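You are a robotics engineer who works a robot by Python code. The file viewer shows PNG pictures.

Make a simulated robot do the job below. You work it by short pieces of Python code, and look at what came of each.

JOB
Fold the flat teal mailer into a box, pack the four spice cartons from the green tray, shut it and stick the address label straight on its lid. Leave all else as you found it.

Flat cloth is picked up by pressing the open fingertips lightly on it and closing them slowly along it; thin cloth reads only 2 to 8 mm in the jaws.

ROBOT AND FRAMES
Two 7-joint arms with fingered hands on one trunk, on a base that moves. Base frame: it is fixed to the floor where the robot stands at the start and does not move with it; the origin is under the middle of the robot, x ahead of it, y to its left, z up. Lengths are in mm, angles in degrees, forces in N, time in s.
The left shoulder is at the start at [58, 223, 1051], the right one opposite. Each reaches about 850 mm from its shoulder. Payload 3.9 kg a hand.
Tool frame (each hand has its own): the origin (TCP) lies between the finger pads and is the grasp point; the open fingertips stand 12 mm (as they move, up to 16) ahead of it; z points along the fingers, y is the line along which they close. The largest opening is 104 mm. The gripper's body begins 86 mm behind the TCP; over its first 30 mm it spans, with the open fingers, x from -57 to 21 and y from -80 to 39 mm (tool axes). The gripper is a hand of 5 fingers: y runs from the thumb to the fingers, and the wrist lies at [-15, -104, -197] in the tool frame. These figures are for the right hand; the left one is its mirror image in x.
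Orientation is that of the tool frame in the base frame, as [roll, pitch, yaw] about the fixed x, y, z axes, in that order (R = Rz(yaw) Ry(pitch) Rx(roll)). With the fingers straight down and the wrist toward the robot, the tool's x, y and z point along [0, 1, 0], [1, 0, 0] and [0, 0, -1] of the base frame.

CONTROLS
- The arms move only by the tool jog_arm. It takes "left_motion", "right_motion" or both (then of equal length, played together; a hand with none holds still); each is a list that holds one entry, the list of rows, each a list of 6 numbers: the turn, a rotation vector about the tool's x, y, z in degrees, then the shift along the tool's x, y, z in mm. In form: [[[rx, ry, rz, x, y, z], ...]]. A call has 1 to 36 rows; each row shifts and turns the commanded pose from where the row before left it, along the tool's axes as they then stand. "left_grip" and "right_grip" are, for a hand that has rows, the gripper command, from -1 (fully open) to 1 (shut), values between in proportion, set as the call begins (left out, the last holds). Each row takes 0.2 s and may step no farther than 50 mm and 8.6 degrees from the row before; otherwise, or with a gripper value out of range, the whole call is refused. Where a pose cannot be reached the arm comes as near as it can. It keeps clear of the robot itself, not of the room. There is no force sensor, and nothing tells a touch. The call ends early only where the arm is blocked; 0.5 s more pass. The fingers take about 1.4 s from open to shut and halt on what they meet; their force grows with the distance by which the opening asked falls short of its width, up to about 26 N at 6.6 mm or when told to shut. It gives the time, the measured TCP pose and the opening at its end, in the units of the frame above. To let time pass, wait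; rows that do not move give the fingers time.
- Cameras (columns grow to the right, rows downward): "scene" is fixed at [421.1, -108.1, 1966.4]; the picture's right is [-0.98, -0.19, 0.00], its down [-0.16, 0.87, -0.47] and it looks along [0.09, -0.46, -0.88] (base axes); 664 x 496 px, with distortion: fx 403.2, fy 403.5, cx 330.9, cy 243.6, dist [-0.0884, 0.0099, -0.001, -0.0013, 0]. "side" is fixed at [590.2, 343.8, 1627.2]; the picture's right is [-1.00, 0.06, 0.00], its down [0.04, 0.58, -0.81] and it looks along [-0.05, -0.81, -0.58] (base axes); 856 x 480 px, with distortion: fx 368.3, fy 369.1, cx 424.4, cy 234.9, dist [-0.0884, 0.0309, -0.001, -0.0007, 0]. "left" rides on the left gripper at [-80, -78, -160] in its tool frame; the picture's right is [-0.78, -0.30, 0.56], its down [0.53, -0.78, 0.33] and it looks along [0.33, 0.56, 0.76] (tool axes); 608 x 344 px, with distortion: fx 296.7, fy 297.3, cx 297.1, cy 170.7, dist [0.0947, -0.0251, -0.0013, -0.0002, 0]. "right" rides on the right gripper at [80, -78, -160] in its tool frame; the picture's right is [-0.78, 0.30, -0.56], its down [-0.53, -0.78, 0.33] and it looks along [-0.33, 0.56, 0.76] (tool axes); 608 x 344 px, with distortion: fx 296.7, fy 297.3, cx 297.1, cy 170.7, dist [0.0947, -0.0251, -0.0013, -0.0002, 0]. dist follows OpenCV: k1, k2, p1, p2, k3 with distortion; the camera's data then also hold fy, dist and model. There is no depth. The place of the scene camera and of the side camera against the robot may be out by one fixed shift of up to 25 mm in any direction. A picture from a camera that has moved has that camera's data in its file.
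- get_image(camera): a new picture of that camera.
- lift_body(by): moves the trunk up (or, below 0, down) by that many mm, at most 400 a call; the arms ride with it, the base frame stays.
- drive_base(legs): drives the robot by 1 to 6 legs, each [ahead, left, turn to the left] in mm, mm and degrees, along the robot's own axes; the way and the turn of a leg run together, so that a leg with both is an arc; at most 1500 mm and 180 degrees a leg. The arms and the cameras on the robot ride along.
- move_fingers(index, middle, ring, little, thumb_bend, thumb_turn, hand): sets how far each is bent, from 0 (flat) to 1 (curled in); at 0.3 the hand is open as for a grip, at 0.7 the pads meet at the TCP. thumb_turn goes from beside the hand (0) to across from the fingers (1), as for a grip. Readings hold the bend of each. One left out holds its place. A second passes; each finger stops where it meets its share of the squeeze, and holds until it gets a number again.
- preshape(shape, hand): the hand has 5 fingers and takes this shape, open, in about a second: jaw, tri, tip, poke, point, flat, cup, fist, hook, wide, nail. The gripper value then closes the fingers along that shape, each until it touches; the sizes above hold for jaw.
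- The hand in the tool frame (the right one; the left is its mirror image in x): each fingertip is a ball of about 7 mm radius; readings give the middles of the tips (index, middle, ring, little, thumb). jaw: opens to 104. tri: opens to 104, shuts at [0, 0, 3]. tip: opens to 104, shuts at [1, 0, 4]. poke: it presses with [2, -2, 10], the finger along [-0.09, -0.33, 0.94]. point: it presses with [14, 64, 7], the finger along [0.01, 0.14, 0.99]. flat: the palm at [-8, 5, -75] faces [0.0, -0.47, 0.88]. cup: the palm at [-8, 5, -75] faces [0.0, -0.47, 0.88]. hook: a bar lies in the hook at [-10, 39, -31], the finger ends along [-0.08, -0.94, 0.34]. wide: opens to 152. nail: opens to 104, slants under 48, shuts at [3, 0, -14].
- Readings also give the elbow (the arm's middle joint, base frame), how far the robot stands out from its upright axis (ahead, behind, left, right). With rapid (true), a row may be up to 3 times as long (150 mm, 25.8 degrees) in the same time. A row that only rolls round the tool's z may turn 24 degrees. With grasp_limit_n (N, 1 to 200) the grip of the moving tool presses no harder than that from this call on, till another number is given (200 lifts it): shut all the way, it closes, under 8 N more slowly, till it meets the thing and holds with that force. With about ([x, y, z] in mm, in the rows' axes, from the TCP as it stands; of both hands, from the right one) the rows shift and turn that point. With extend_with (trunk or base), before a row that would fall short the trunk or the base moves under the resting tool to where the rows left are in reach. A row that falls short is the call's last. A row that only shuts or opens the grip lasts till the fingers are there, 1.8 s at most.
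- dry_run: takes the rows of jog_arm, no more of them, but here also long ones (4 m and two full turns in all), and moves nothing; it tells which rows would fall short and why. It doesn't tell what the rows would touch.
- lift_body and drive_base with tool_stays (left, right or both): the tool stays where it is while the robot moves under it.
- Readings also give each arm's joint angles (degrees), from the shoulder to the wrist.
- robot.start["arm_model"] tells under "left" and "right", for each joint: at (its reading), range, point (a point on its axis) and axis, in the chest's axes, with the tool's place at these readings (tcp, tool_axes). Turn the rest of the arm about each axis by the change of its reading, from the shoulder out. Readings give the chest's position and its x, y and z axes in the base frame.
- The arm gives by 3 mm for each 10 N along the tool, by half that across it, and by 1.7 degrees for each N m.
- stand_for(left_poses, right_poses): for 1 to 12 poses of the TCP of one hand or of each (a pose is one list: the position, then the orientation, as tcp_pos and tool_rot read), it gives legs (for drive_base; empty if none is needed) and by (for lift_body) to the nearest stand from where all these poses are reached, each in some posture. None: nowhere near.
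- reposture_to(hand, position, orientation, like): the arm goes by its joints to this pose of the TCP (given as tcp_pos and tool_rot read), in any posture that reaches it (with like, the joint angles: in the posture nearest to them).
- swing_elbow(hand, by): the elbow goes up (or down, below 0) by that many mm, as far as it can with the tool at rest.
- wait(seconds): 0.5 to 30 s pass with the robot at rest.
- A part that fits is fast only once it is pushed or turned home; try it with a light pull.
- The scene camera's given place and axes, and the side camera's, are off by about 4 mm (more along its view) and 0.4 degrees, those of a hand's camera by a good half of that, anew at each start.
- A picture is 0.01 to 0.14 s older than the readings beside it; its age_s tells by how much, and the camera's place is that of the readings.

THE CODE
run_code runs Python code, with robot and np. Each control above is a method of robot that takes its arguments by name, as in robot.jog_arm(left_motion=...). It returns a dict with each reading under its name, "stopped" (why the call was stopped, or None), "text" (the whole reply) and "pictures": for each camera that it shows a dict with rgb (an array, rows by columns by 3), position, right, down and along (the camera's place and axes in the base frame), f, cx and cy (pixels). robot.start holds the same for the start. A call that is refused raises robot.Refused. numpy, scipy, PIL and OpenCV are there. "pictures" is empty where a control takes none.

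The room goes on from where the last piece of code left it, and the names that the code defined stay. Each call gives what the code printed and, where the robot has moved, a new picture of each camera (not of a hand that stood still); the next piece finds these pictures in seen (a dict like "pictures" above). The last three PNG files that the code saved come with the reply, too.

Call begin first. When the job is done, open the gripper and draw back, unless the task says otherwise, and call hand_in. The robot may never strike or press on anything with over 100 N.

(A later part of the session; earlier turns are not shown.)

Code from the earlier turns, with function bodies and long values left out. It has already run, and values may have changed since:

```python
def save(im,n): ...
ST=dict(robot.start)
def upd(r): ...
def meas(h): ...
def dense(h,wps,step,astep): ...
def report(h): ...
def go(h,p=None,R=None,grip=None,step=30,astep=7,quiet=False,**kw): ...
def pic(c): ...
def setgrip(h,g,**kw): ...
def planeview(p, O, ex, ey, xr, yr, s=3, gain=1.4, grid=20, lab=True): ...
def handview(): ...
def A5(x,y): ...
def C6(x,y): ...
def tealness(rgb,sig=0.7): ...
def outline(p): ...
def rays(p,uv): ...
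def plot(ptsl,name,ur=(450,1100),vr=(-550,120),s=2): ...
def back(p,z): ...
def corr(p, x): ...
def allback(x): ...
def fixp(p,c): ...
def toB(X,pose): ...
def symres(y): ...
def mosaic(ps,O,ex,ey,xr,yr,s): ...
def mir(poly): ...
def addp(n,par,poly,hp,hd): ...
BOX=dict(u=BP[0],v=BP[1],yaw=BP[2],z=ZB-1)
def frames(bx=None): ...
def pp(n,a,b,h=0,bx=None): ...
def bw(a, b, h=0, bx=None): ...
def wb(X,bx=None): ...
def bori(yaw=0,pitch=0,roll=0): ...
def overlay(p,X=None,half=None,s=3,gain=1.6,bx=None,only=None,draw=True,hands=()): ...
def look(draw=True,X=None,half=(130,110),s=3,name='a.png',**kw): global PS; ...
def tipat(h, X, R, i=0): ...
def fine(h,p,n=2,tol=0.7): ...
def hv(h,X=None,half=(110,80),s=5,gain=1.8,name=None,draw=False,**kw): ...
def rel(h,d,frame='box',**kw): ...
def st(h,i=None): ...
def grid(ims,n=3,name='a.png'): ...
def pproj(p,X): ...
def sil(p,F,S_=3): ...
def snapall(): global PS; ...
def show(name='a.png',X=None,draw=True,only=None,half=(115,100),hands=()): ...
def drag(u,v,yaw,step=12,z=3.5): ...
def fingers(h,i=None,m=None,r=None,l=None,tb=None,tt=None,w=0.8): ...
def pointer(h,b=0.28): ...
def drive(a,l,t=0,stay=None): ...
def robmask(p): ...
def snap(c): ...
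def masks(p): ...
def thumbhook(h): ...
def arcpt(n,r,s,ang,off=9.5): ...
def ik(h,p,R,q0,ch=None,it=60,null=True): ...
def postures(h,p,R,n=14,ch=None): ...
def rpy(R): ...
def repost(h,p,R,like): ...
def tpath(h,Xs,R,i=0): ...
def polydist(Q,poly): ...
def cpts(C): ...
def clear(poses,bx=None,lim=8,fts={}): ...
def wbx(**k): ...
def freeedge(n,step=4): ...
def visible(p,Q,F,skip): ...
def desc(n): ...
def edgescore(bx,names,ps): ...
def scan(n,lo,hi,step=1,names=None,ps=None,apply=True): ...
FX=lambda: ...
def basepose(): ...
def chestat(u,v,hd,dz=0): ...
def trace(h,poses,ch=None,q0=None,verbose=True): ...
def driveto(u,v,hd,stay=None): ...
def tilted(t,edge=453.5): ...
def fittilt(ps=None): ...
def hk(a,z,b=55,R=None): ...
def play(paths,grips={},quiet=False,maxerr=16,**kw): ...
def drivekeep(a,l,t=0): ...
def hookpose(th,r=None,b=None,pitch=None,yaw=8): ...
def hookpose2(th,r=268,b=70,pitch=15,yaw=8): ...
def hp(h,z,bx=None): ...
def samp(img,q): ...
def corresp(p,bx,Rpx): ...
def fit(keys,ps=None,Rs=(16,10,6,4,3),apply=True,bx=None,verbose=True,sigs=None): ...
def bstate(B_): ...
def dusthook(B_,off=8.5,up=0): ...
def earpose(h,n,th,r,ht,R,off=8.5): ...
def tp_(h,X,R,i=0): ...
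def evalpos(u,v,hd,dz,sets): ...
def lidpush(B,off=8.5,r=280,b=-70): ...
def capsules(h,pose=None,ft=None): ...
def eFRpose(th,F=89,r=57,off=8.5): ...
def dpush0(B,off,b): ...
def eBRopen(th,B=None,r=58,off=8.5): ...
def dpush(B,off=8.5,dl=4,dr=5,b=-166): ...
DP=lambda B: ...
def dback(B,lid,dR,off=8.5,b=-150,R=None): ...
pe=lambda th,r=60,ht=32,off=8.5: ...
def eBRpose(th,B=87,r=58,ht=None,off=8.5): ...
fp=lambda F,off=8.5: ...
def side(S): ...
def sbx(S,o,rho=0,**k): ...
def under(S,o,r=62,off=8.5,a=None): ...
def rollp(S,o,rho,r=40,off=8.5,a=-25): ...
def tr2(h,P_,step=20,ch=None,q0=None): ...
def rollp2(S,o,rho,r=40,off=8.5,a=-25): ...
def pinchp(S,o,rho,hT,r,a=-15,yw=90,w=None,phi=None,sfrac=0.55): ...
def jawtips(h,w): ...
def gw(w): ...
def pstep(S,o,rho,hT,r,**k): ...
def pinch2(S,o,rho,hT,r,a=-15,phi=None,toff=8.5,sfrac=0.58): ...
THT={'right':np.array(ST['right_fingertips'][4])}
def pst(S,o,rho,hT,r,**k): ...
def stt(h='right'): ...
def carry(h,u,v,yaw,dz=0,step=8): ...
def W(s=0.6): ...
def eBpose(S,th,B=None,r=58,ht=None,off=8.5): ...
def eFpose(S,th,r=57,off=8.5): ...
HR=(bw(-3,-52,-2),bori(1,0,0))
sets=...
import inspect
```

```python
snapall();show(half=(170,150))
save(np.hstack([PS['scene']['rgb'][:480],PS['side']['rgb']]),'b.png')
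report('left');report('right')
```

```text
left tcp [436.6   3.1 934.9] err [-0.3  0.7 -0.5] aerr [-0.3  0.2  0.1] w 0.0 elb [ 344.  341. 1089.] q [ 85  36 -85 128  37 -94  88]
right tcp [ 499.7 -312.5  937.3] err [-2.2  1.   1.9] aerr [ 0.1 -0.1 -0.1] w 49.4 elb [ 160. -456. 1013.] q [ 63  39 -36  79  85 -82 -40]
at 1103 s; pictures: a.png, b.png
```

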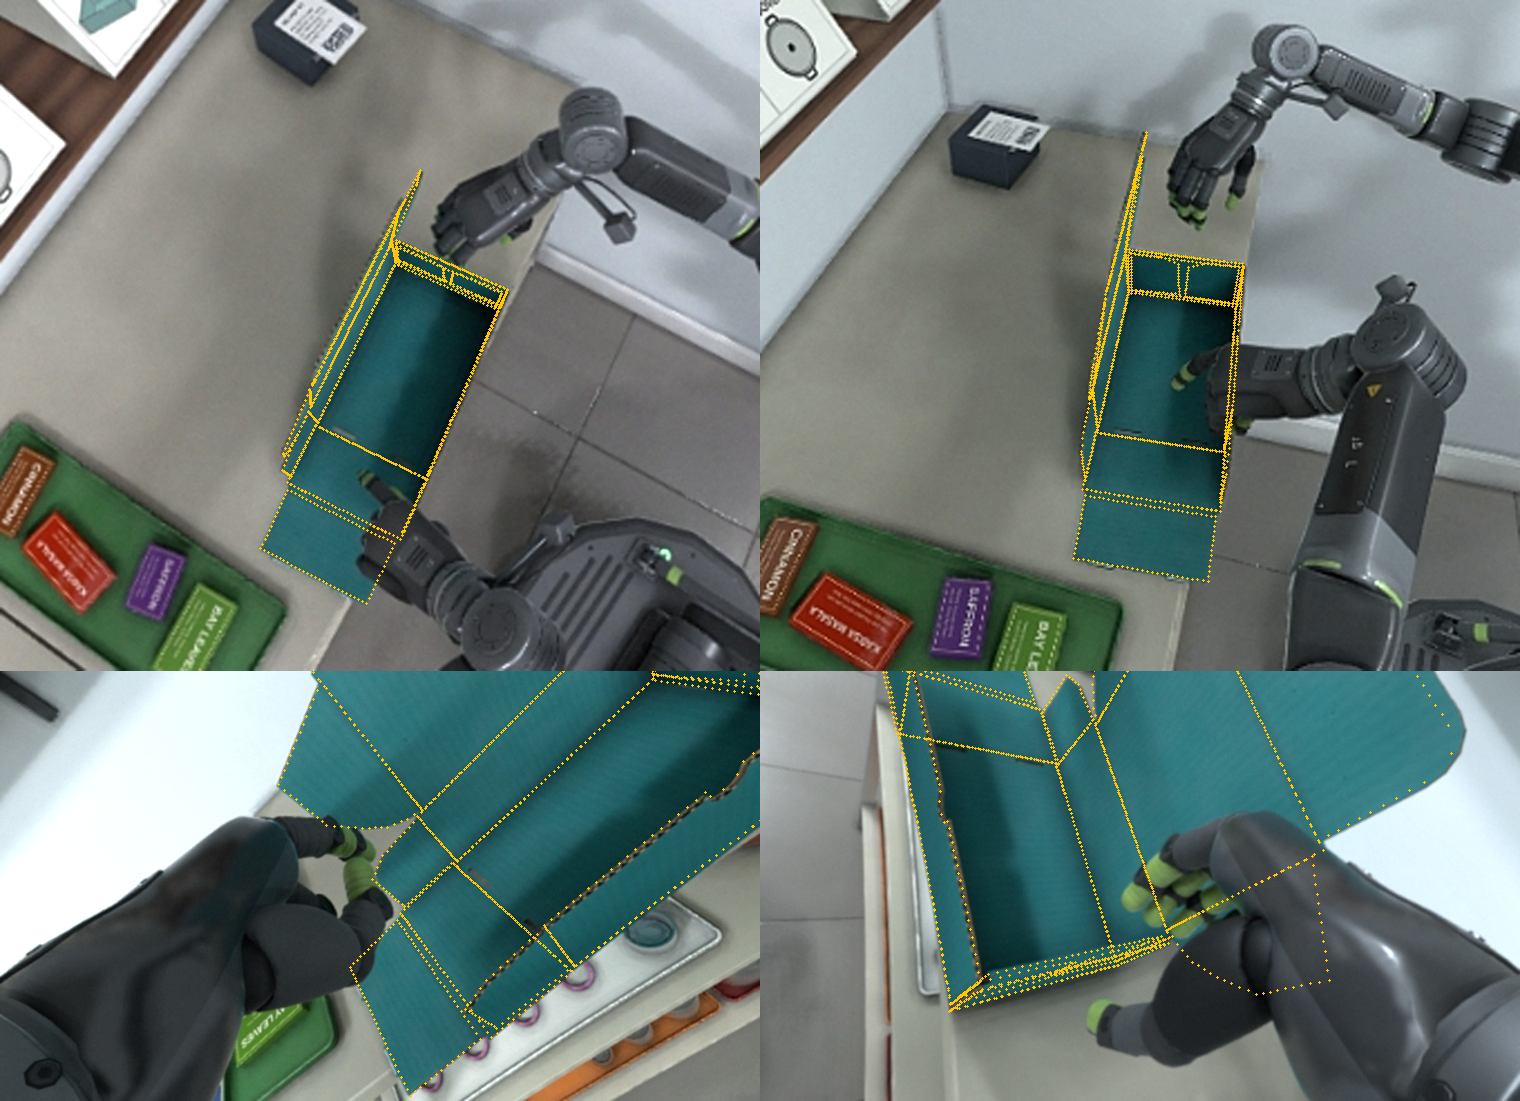

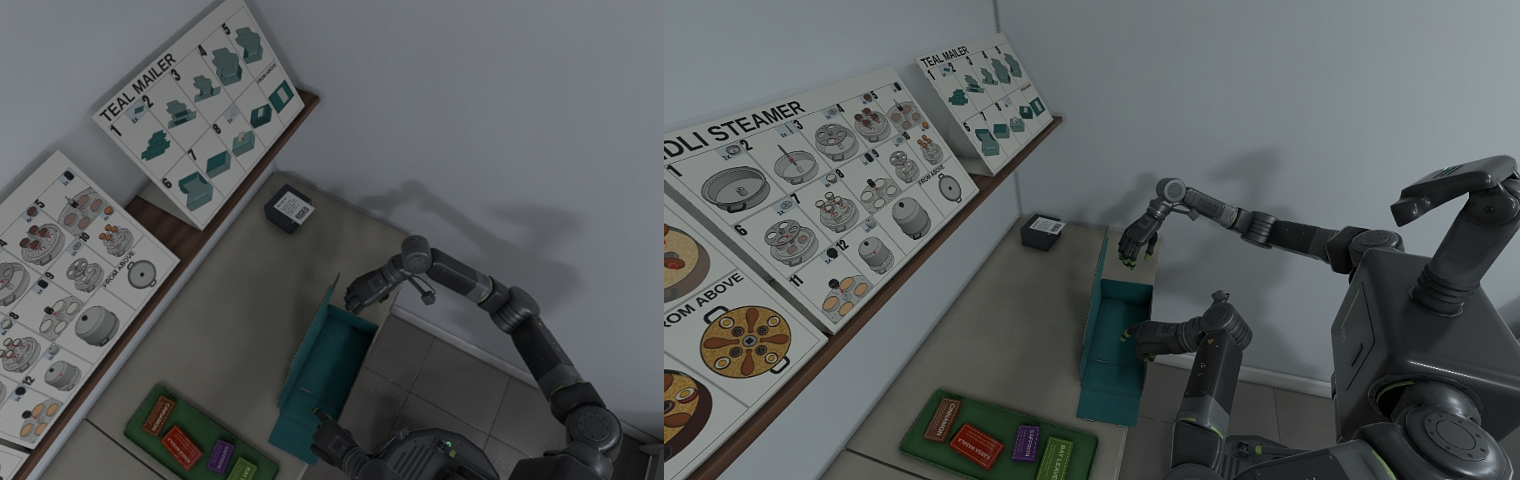

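```python
driveto(-50,-100,5,'both');report('left');report('right')
P_=[(bw(-22,-60,150),bori(10,3,0)),(bw(-22,-52,100),bori(1,0,0)),(bw(-12,-52,60),bori(1,0,0)),(bw(-3,-52,30),bori(1,0,0)),(bw(-3,-52,4),bori(1,0,0))]
print(tr2('right',P_))
```

```text
drive None [-53.4 -99.6   4.9]
left tcp [437.5   5.4 933.9] err [0. 0. 0.] aerr [0. 0. 0.] w 0.0 elb [ 211.  333. 1097.] q [ 86  38 -85 119  41 -74  70]
right tcp [ 501.8 -312.5  934.3] err [0. 0. 0.] aerr [0. 0. 0.] w 49.4 elb [ 194. -549. 1001.] q [ 53  50 -31  96  81 -76 -21]
end [ 62.  41. -71.  97.  35. -68.  58.] minm 34 maxdq 12 err 0 elbv -569..-501
at 1108 s; pictures: scene, side
```

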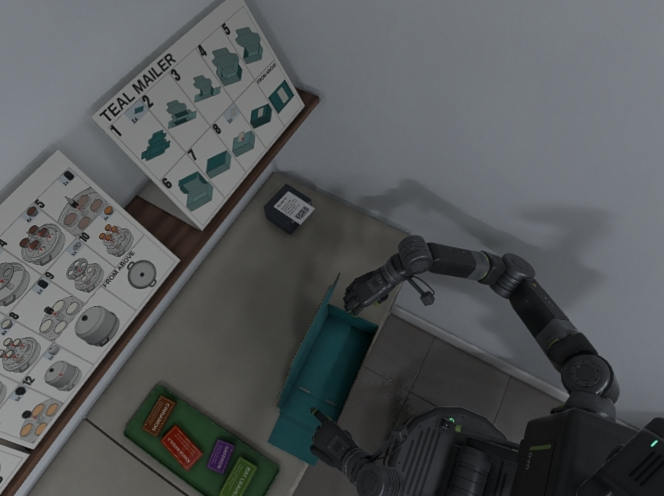

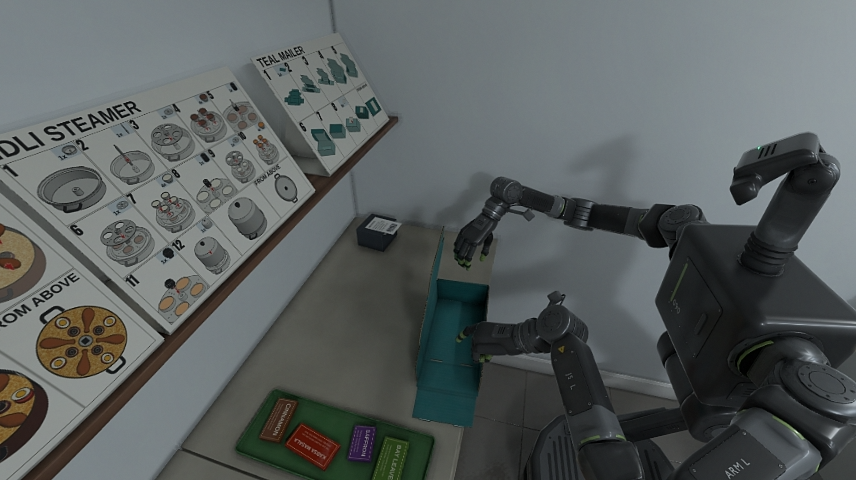

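```python
for P_ in ([(bw(-30,-60,150),bori(50,5,0)),(bw(-22,-52,130),bori(1,0,0))],[(bw(-22,-52,130),bori(1,0,0))]):
    print(tr2('right',P_))
for a,h,w in [(-20,130,50),(-15,100,50),(-12,70,50),(-8,40,50),(-5,20,50),(-5,20,104),(-3,4,104)]:
    print(a,h,w,clear({'right':(bw(a,-52,h),bori(1,0,0))},BOX,10,{'right':jawtips('right',w)}))
```

```text
end [ 84.  47. -80. 108.  52. -76.  63.] minm 36 maxdq 12 err 0 elbv -560..-524
end [ 84.  47. -80. 108.  51. -76.  63.] minm 36 maxdq 12 err 0 elbv -569..-524
-20 130 50 
-15 100 50 
-12 70 50 
-8 40 50 
-5 20 50 r.f0-base:8 r.f1-base:8 r.th-base:6 r.f3-sR:9 r.f3-iR:9
-5 20 104 r.f0-base:9 r.f1-base:8 r.th-base:7 r.th-F:0 r.f3-sR:9 r.f3-iR:9
-3 4 104 r.f0-base:-7 r.f2-base:-4 r.f1-base:-8 r.th-base:-9 r.th-F:0 r.f2-B:9 r.f3-sR:9 r.palm-sR:7 r.f3-iR:9 r.palm-iR:7 r.f0-table:-1 r.f2-table:1 r.f1-table:-2 r.th-table:-3
at 1108 s; pictures: none, as the robot has not moved
```

```python
play({'right':dense('right',[(bw(-30,-60,150),bori(50,5,0)),(bw(-20,-50,130),bori(1,0,0))],25,6)})
play({'right':dense('right',[(bw(-12,-50,70),bori(1,0,0)),(bw(-3,-50,25),bori(1,0,0))],15,6)})
setgrip('right',gw(94),grasp_limit_n=200)
print(clear({'right':(bw(-1,-50,4),bori(1,0,0))},BOX,10))
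go('right',bw(-1,-50,6),bori(1,0,0),step=6);go('right',bw(-1,-50,0),step=3)
snapall();fit(['u','v','yaw','F','B','lid']);show(half=(170,150))
```

```text
right tcp [ 505.9 -233.5  916.8] err [-0.   0.6  1.4] aerr [0.2 0.  0.1] w 49.4 elb [ 243. -477.  977.] q [ 57  35 -43 107  36 -94  45]
right tcp [ 523.6 -230.6  811.4] err [0.7 2.3 1. ] aerr [ 0.  -0.   0.2] w 49.4 elb [ 220. -471.  941.] q [ 49  34 -47  98  28 -79  44]
r.f0-base:-7 r.f2-base:-5 r.f1-base:-7 r.th-base:-10 r.th-F:7 r.palm-sR:9 r.palm-iR:9 r.f0-table:-2 r.f2-table:0 r.f1-table:-1 r.th-table:-5
right tcp [ 527.7 -231.3  793.5] err [2.9 1.5 2.1] aerr [ 0.  -0.1  0.2] w 94.4 elb [ 215. -471.  934.] q [ 47  33 -48  96  27 -76  44]
right tcp [ 526.7 -230.4  793.7] err [1.8 2.3 8.3] aerr [ 0.1 -1.1  0.2] w 92.5 elb [ 215. -470.  932.] q [ 47  33 -48  96  26 -75  44]
fit u=521.0(0.6) v=-182.3(0.7) yaw=3.6(0.2) F=88.1(0.7) B=85.9(0.9) lid=8.0(1.2) n 732 med 0.73
at 1117 s; pictures: scene, right, side, a.png
```

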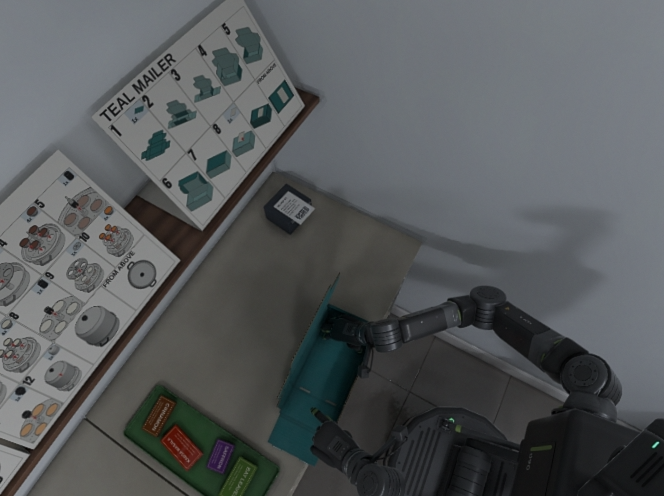

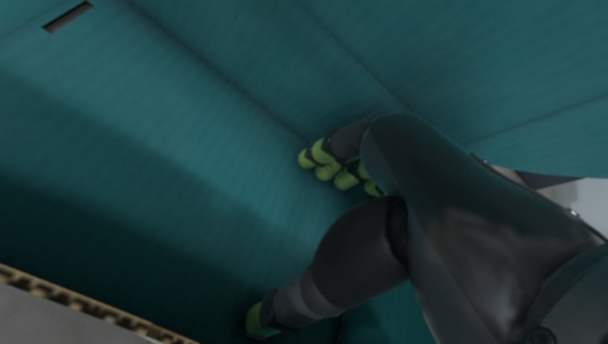

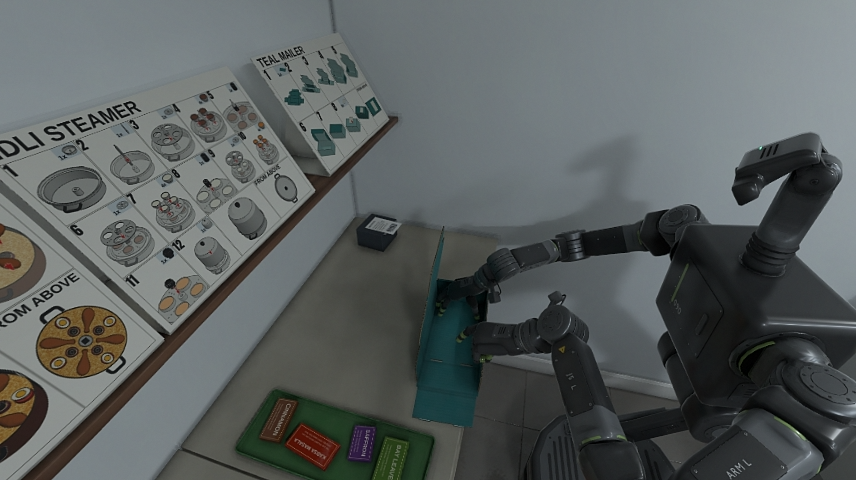

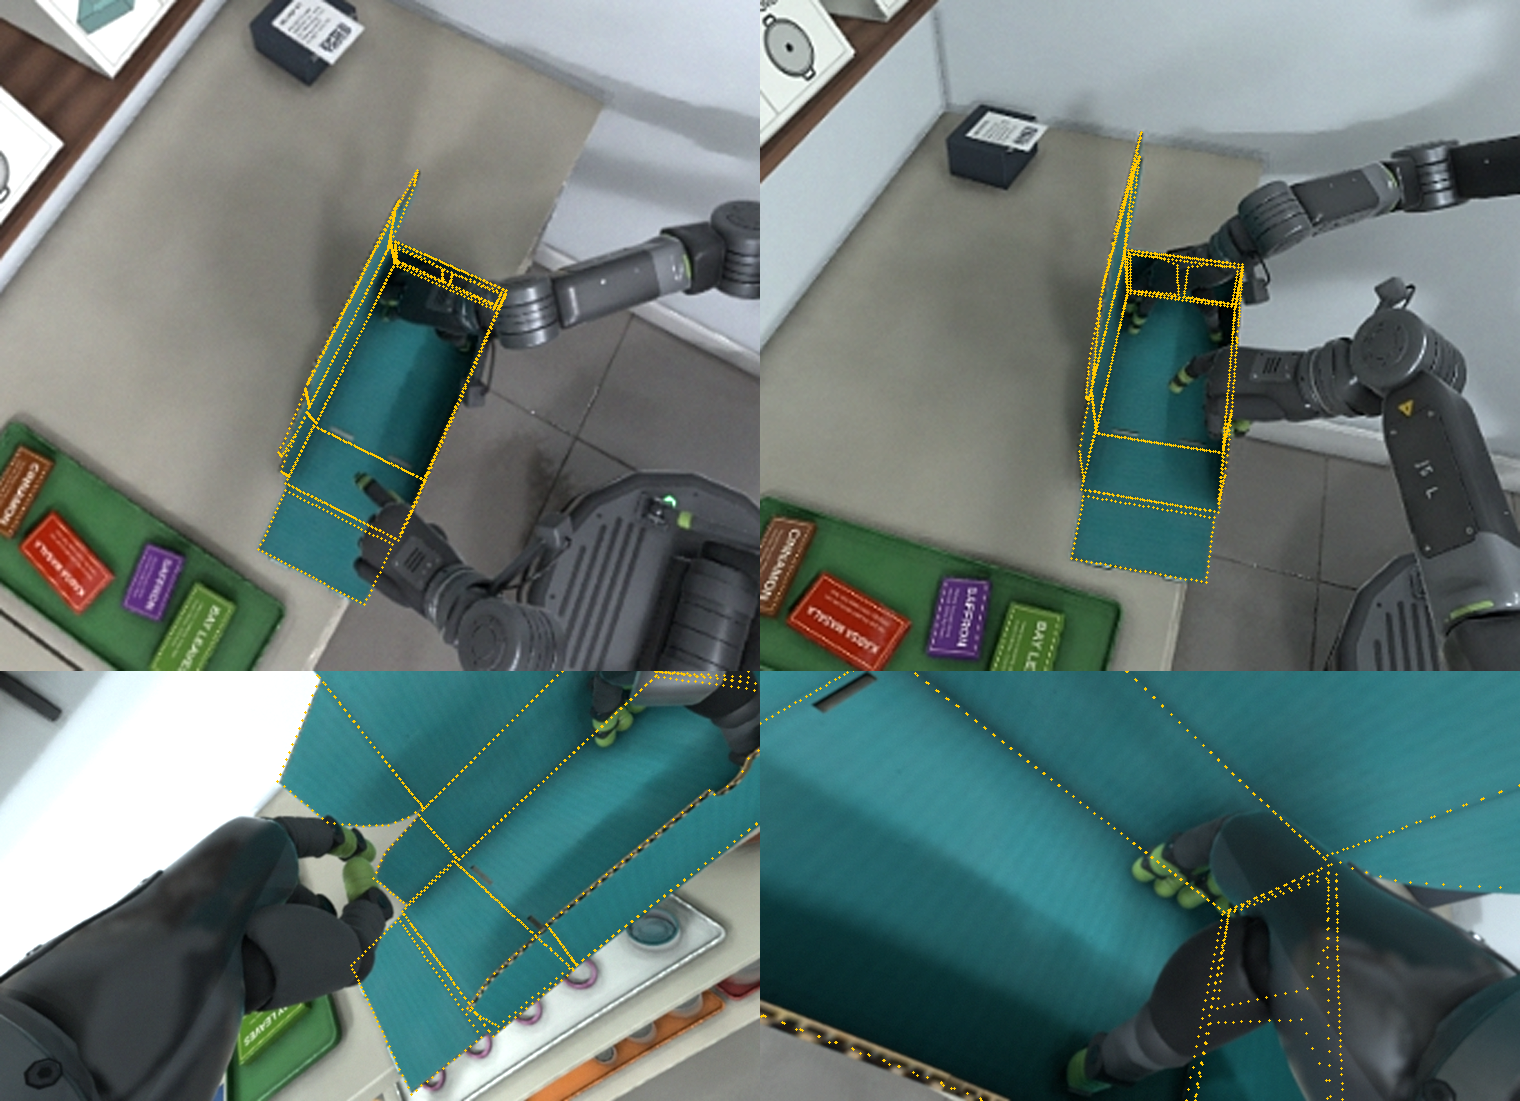

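```python
rel('right',[0,0,4.5],3)
P_=carry('right',BOX['u']-10,BOX['v'],BOX['yaw']+0.6,step=3)
play({'right':P_});W(0.5);report('right')
BOX['u']-=7
snapall();fit(['u','v','yaw','F','B','lid']);show(half=(170,150));print(wb(meas('right')[0]))
```

```text
right tcp [ 516.8 -231.5  793.8] err [1.5 1.2 3.9] aerr [ 0.3 -0.3 -0. ] w 95.6 elb [ 211. -475.  932.] q [ 46  34 -47  99  27 -76  45]
right tcp [ 516.2 -231.2  794.9] err [0.8 1.5 5. ] aerr [0.4 0.1 0.1] w 94.5 elb [ 209. -473.  934.] q [ 46  34 -47  98  27 -77  44]
fit u=520.7(0.6) v=-182.2(0.7) yaw=3.6(0.2) F=88.1(0.6) B=86.2(1.0) lid=7.8(1.3) n 791 med 0.74
[ -7.6 -48.6   9.5]
at 1120 s; pictures: scene, right, side, a.png
```

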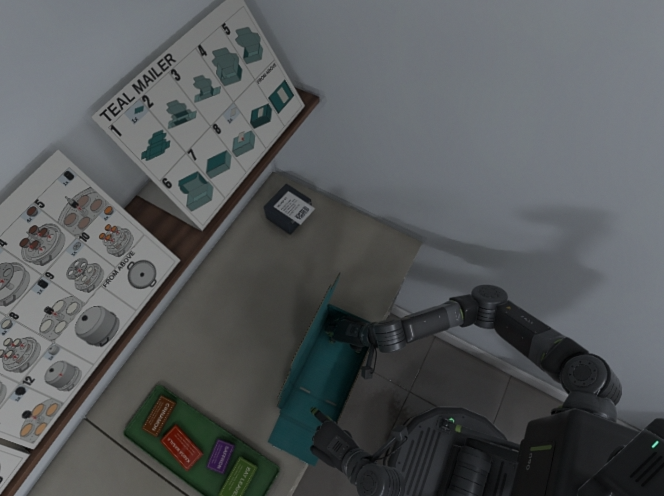

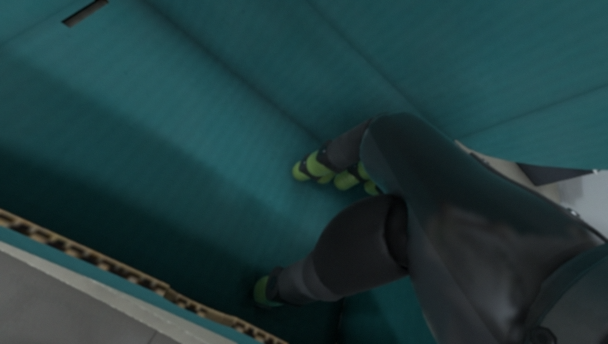

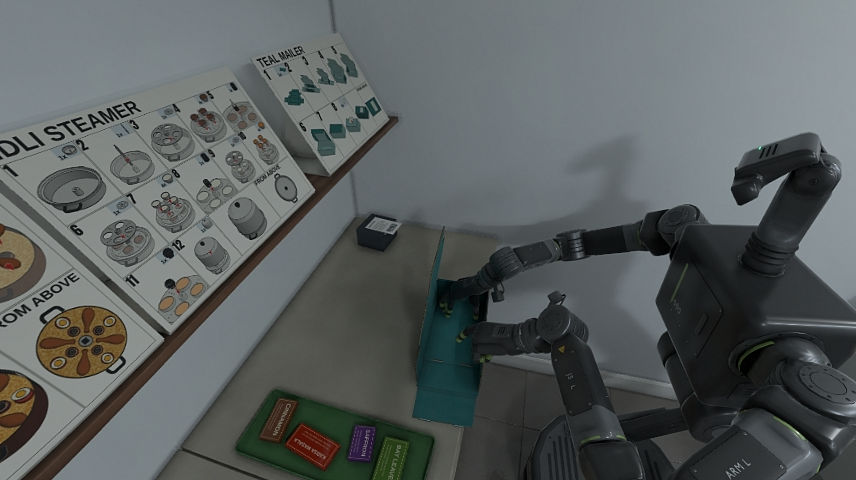

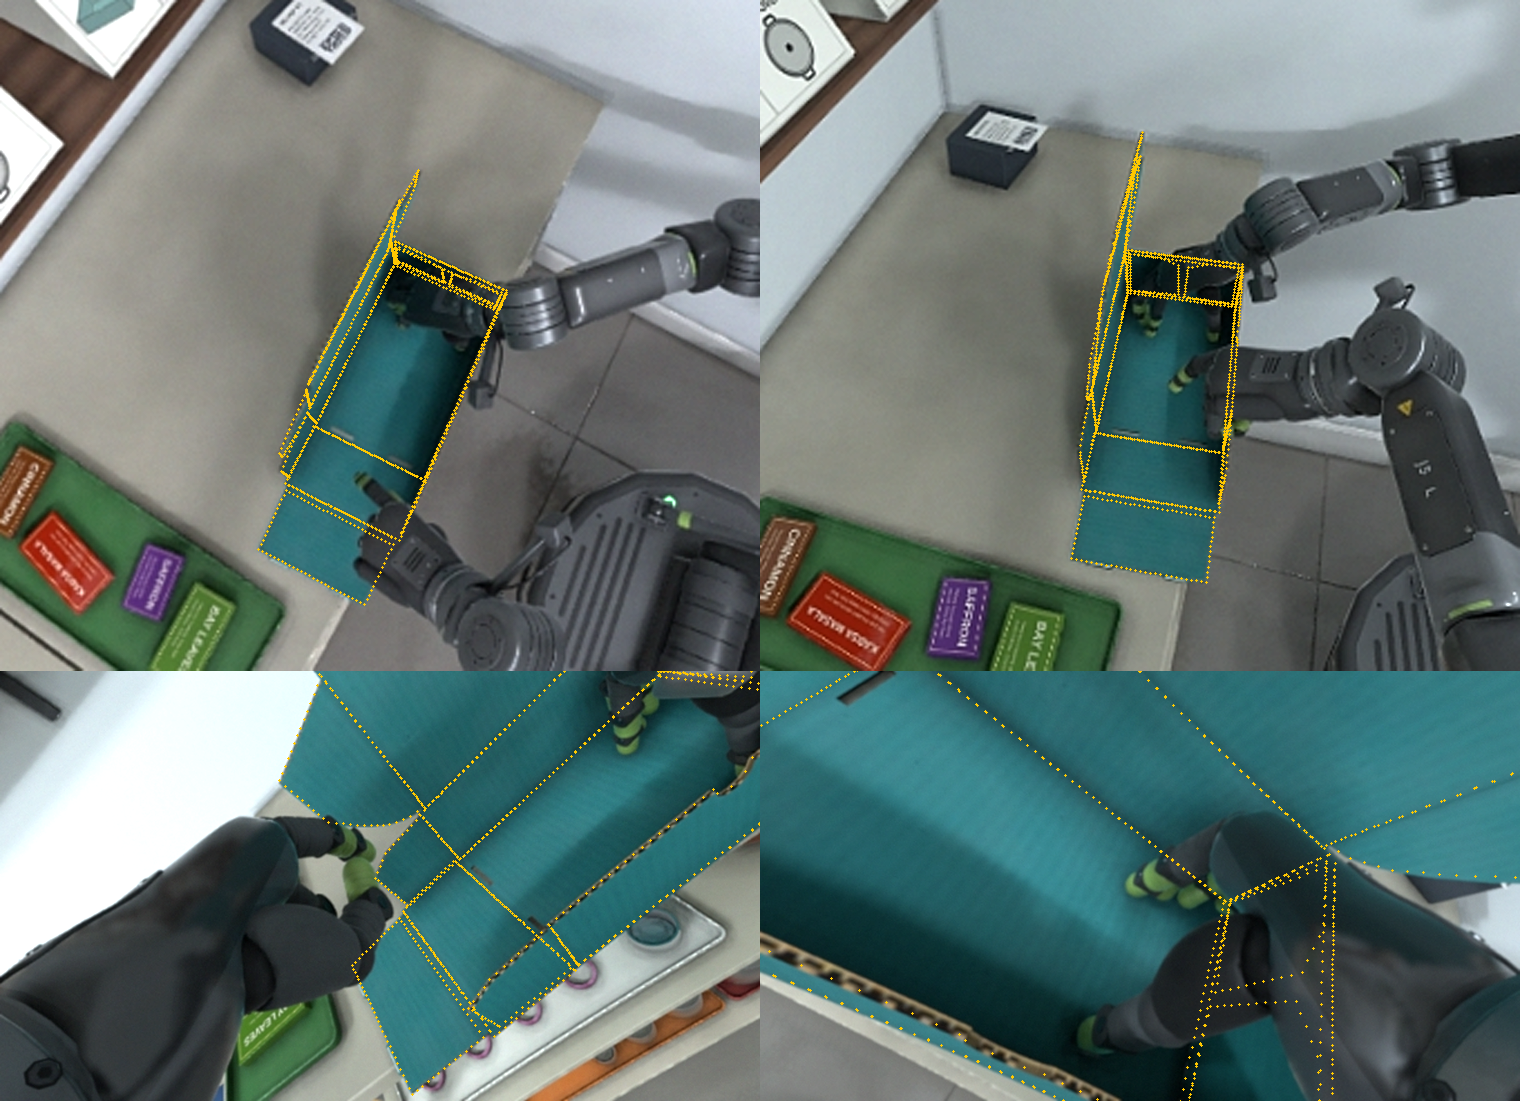

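```python
go('right',bw(-2,-48,18),bori(1,0,0),step=6)
P_=[(bw(-70,300,160),bori(-15,10,0))];print(tr2('left',P_))
print(clear({'left':P_[0],'right':(bw(-16,30,16),bori(1,0,0))},BOX,10))
print(tr2('right',[(bw(-16,30,16),bori(1,0,0))]))
print(ST['right_fingertips'])
```

```text
right tcp [ 522.6 -228.5  804.8] err [0.9 1.7 1.4] aerr [0.2 0.1 0.1] w 92.2 elb [ 217. -469.  939.] q [ 48  33 -47  98  27 -78  45]
end [ 78.  56. -72. 122.  48. -67.  53.] minm 21 maxdq 3 err 0 elbv 346..402
r.f0-base:3 r.f2-base:6 r.f1-base:4 r.th-base:2 r.th-F:-6 r.f0-table:9 r.f1-table:9 r.th-table:8 HANDS th-cam:139
end [ 66.  32. -76.  98.  32. -76.  67.] minm 39 maxdq 12 err 0 elbv -476..-450
[[6.2, 54.6, 4.3], [-9.8, 54.4, 3.9], [-28.5, 54.1, 1.4], [-43.1, 52.8, -17.3], [-0.1, -54.8, 2.9]]
at 1121 s; pictures: scene, right, side
```

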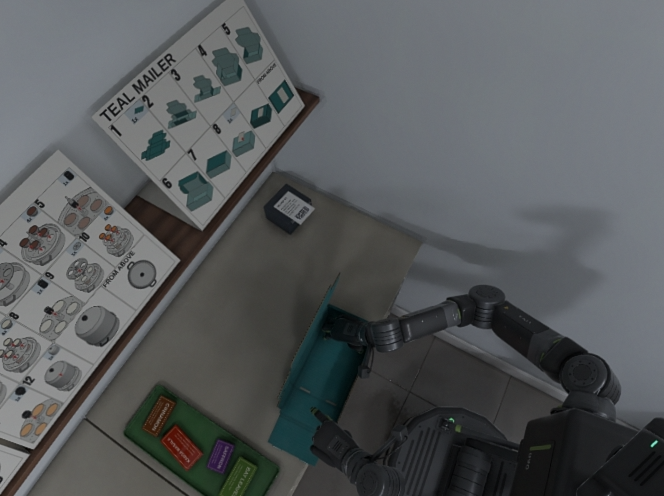

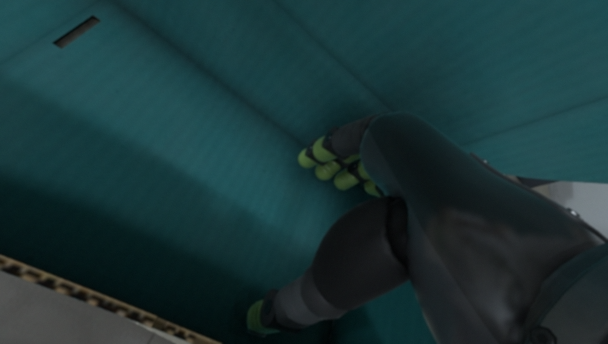

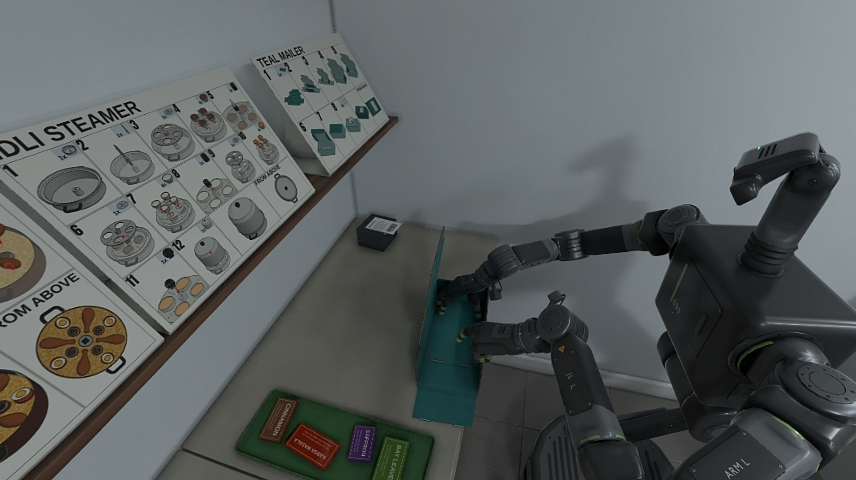

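```python
go('left',bw(-70,280,160),bori(-15,10,0),step=25)
go('right',bw(-2,40,18),bori(1,0,0),step=15)
go('right',bw(-19,40,18),bori(1,0,0),step=2.5)
go('right',bw(-12,40,18),bori(1,0,0),step=3)
BOX['u']-=4
snapall();fit(['u','v','yaw','F','B','lid']);show(half=(170,150));print(wb(meas('right')[0]))
```

```text
left tcp [435.   93.8 946.9] err [1.8 1.  1.5] aerr [-0.1  0.1 -0.1] w 0.0 elb [ 145.  393. 1108.] q [ 87  54 -83 122  48 -65  59]
right tcp [ 516.6 -141.2  804.3] err [0.4 1.2 0.9] aerr [0.1 0.  0.1] w 92.2 elb [ 242. -403.  928.] q [ 51  22 -52  94  21 -83  50]
right tcp [ 501.  -143.6  804.1] err [ 1.8 -0.1  0.7] aerr [0.1 0.  0.1] w 92.2 elb [ 234. -413.  923.] q [ 49  23 -52  98  20 -85  52]
right tcp [ 507.  -143.1  805.1] err [ 0.8 -0.1  1.7] aerr [0.2 0.1 0.1] w 92.2 elb [ 237. -409.  923.] q [ 50  22 -52  96  20 -84  51]
fit u=515.4(0.7) v=-181.8(0.5) yaw=4.6(0.2) F=88.7(0.9) B=85.1(0.7) lid=10.7(1.0) n 750 med 0.6
[-5.3 39.3 19.7]
at 1128 s; pictures: scene, right, left, side, a.png
```

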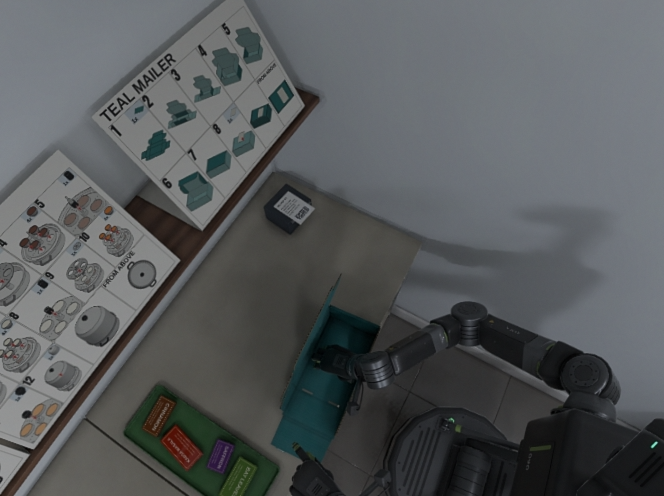

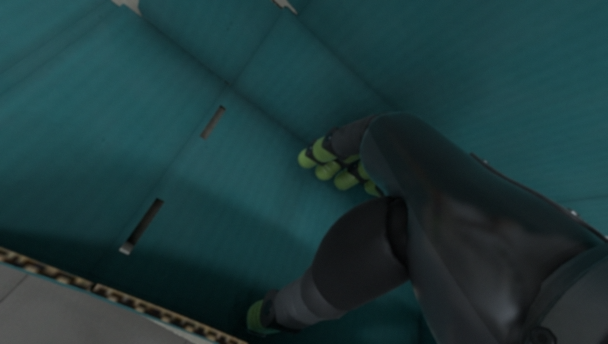

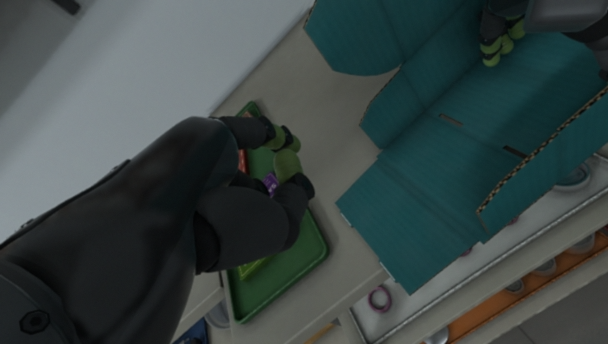

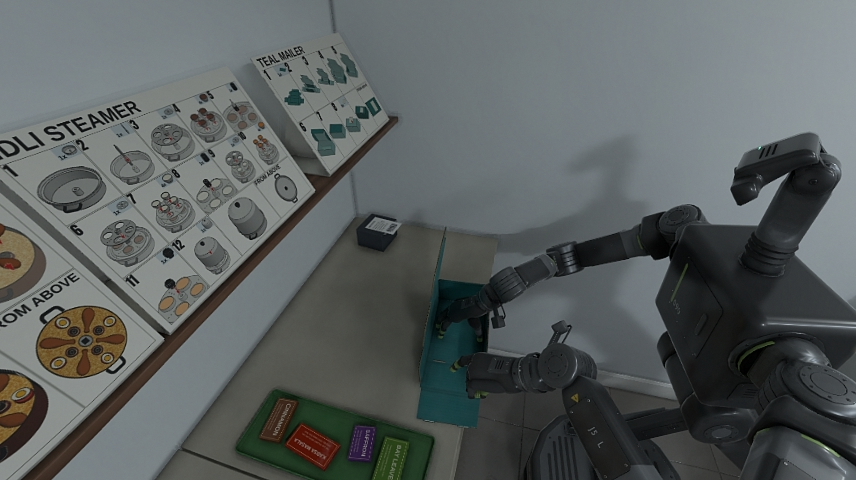

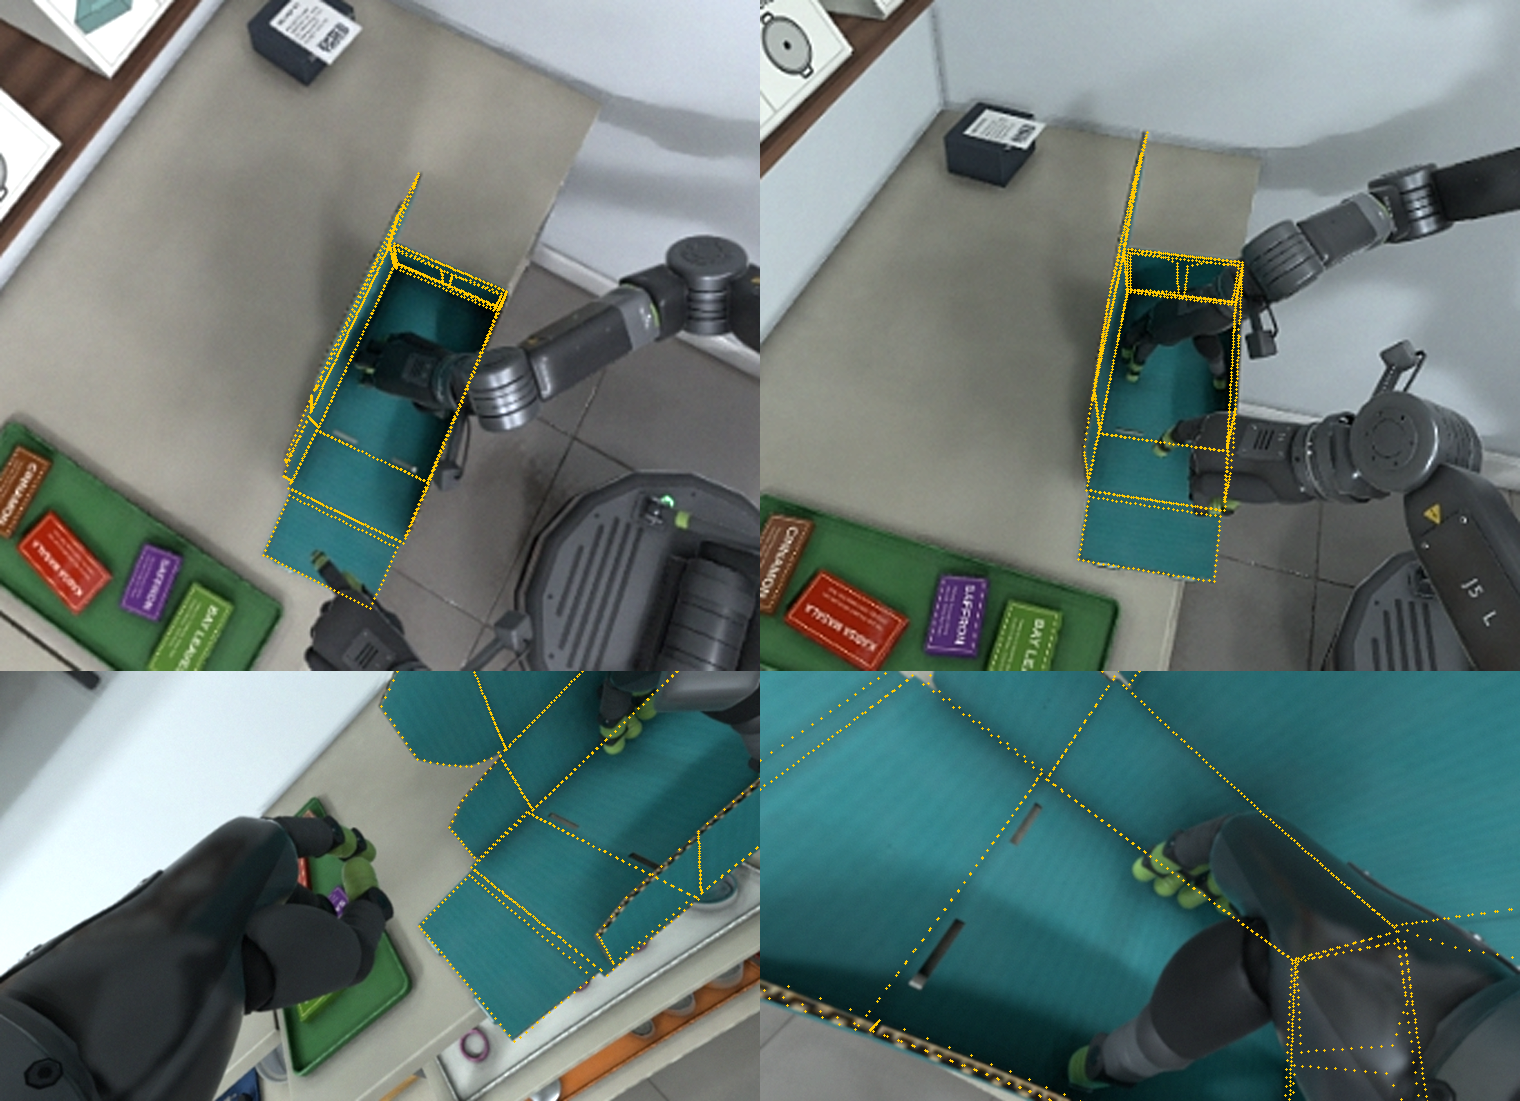

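```python
go('right',bw(0,-45,18),bori(1,0,0),step=15)
go('right',bw(0,-45,6),step=5);go('right',bw(0,-45,-2),step=3)
def lidL(l,off=8.5,r=262,b=85):
    bx=wbx(B=85,lid=l);R=bori(-20,50,0)
    return tp_('left',pp('lid',r,b,off,bx),R),bx
P_=[lidL(11,60)[0],lidL(11,15)[0],lidL(0)[0],lidL(-12)[0],lidL(-22)[0]]
print(tr2('left',P_))
for l,o in[(11,60),(11,15),(0,8.5),(-22,8.5)]:
    po,bx=lidL(l,o);print(l,clear({'left':po,'right':None},bx,6))
```

```text
right tcp [ 520.8 -226.6  804.5] err [1.8 0.1 1.1] aerr [ 0.1 -0.1  0.2] w 92.2 elb [ 218. -472.  940.] q [ 48  33 -48  98  28 -78  44]
right tcp [ 520.6 -227.3  794.7] err [ 1.6 -0.7  3.3] aerr [ 0.1 -0.2  0.2] w 92.0 elb [ 215. -470.  934.] q [ 47  33 -48  98  27 -76  44]
right tcp [ 521.  -226.7  792.9] err [ 2.  -0.1  9.5] aerr [ 0.1 -1.3  0. ] w 91.7 elb [ 215. -473.  932.] q [ 46  33 -48  98  26 -76  45]
end [ 48.  16. -55.  89. -22. -36.  64.] minm 19 maxdq 8 err 0 elbv 221..385
11 r.f0-base:-3 r.f2-base:0 r.f1-base:-1 r.th-base:-7 r.f0-table:1 r.f2-table:4 r.f1-table:3 r.th-table:-2 HANDS th-cam:44
11 l.f0-lid:5 r.f0-base:-3 r.f2-base:0 r.f1-base:-1 r.th-base:-7 r.f0-table:1 r.f2-table:4 r.f1-table:3 r.th-table:-2 HANDS th-cam:60
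0 l.f0-lid:-1 r.f0-base:-3 r.f2-base:0 r.f1-base:-1 r.th-base:-7 r.f0-table:1 r.f2-table:4 r.f1-table:3 r.th-table:-2 HANDS cam-cam:42
-22 l.f0-lid:-1 r.f0-base:-3 r.f2-base:0 r.f1-base:-1 r.th-base:-7 r.f0-table:1 r.f2-table:4 r.f1-table:3 r.th-table:-2 HANDS cam-cam:21
at 1131 s; pictures: scene, right, side
```

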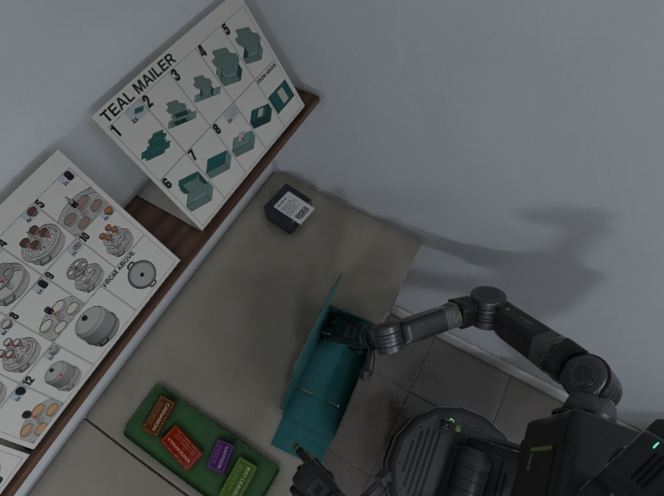

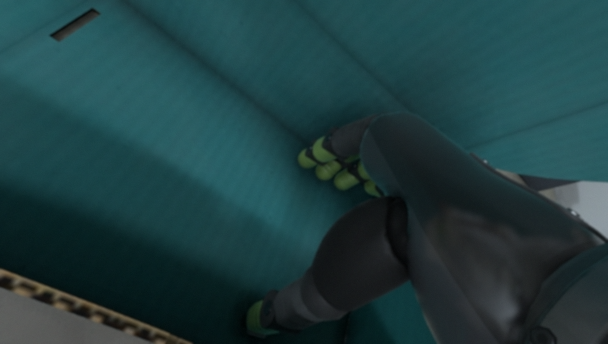

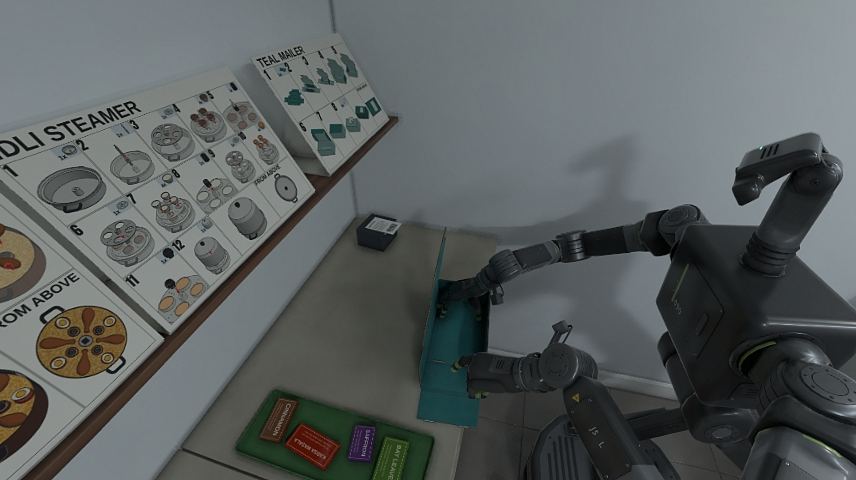

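```python
def lidL(l,off=8.5,r=262,b=92):
    bx=wbx(B=85,lid=l);R=bori(-32,48,0)
    return tp_('left',pp('lid',r,b,off,bx),R),bx
P_=[lidL(11,60)[0],lidL(11,15)[0],lidL(0)[0],lidL(-12)[0],lidL(-22)[0]]
print(tr2('left',P_))
for l,o in[(11,60),(11,15),(0,8.5),(-22,8.5)]:
    po,bx=lidL(l,o);print(l,clear({'left':po,'right':None},bx,-20),clear({'left':po},bx,8))
play({'left':dense('left',P_[:2],20,6)})
play({'left':dense('left',[lidL(11)[0],lidL(-6)[0]],4,3)})
BOX['lid']=-4
snapall();fit(['u','v','yaw','F','B','lid','dL','tuck']);show(half=(190,160))
```

```text
end [ 52.  22. -55.  86.   4. -21.  45.] minm 21 maxdq 9 err 0 elbv 255..388
11 HANDS th-cam:62 
11 HANDS th-cam:86 l.f0-lid:5
0 HANDS cam-cam:84 l.f0-lid:0
-22 HANDS cam-cam:73 l.f0-lid:-1
left tcp [534.  -54.7 921.6] err [ 0.2 -1.4  1. ] aerr [0.2 0.1 0.1] w 0.0 elb [185. 312. 985.] q [ 62  34 -77 103 -17 -34  82]
left tcp [573.4 -49.4 923.1] err [0.9 0.8 0.8] aerr [0.1 0.  0. ] w 96.0 elb [200. 302. 993.] q [ 64  31 -76  94 -16 -28  82]
fit u=514.6(1.0) v=-182.3(0.7) yaw=4.2(0.2) F=89.7(1.1) B=83.8(1.3) lid=-4.7(1.7) dL=2.2(1.7) tuck=-1.4(1.8) n 514 med 0.42
at 1137 s; pictures: scene, left, side, a.png
```

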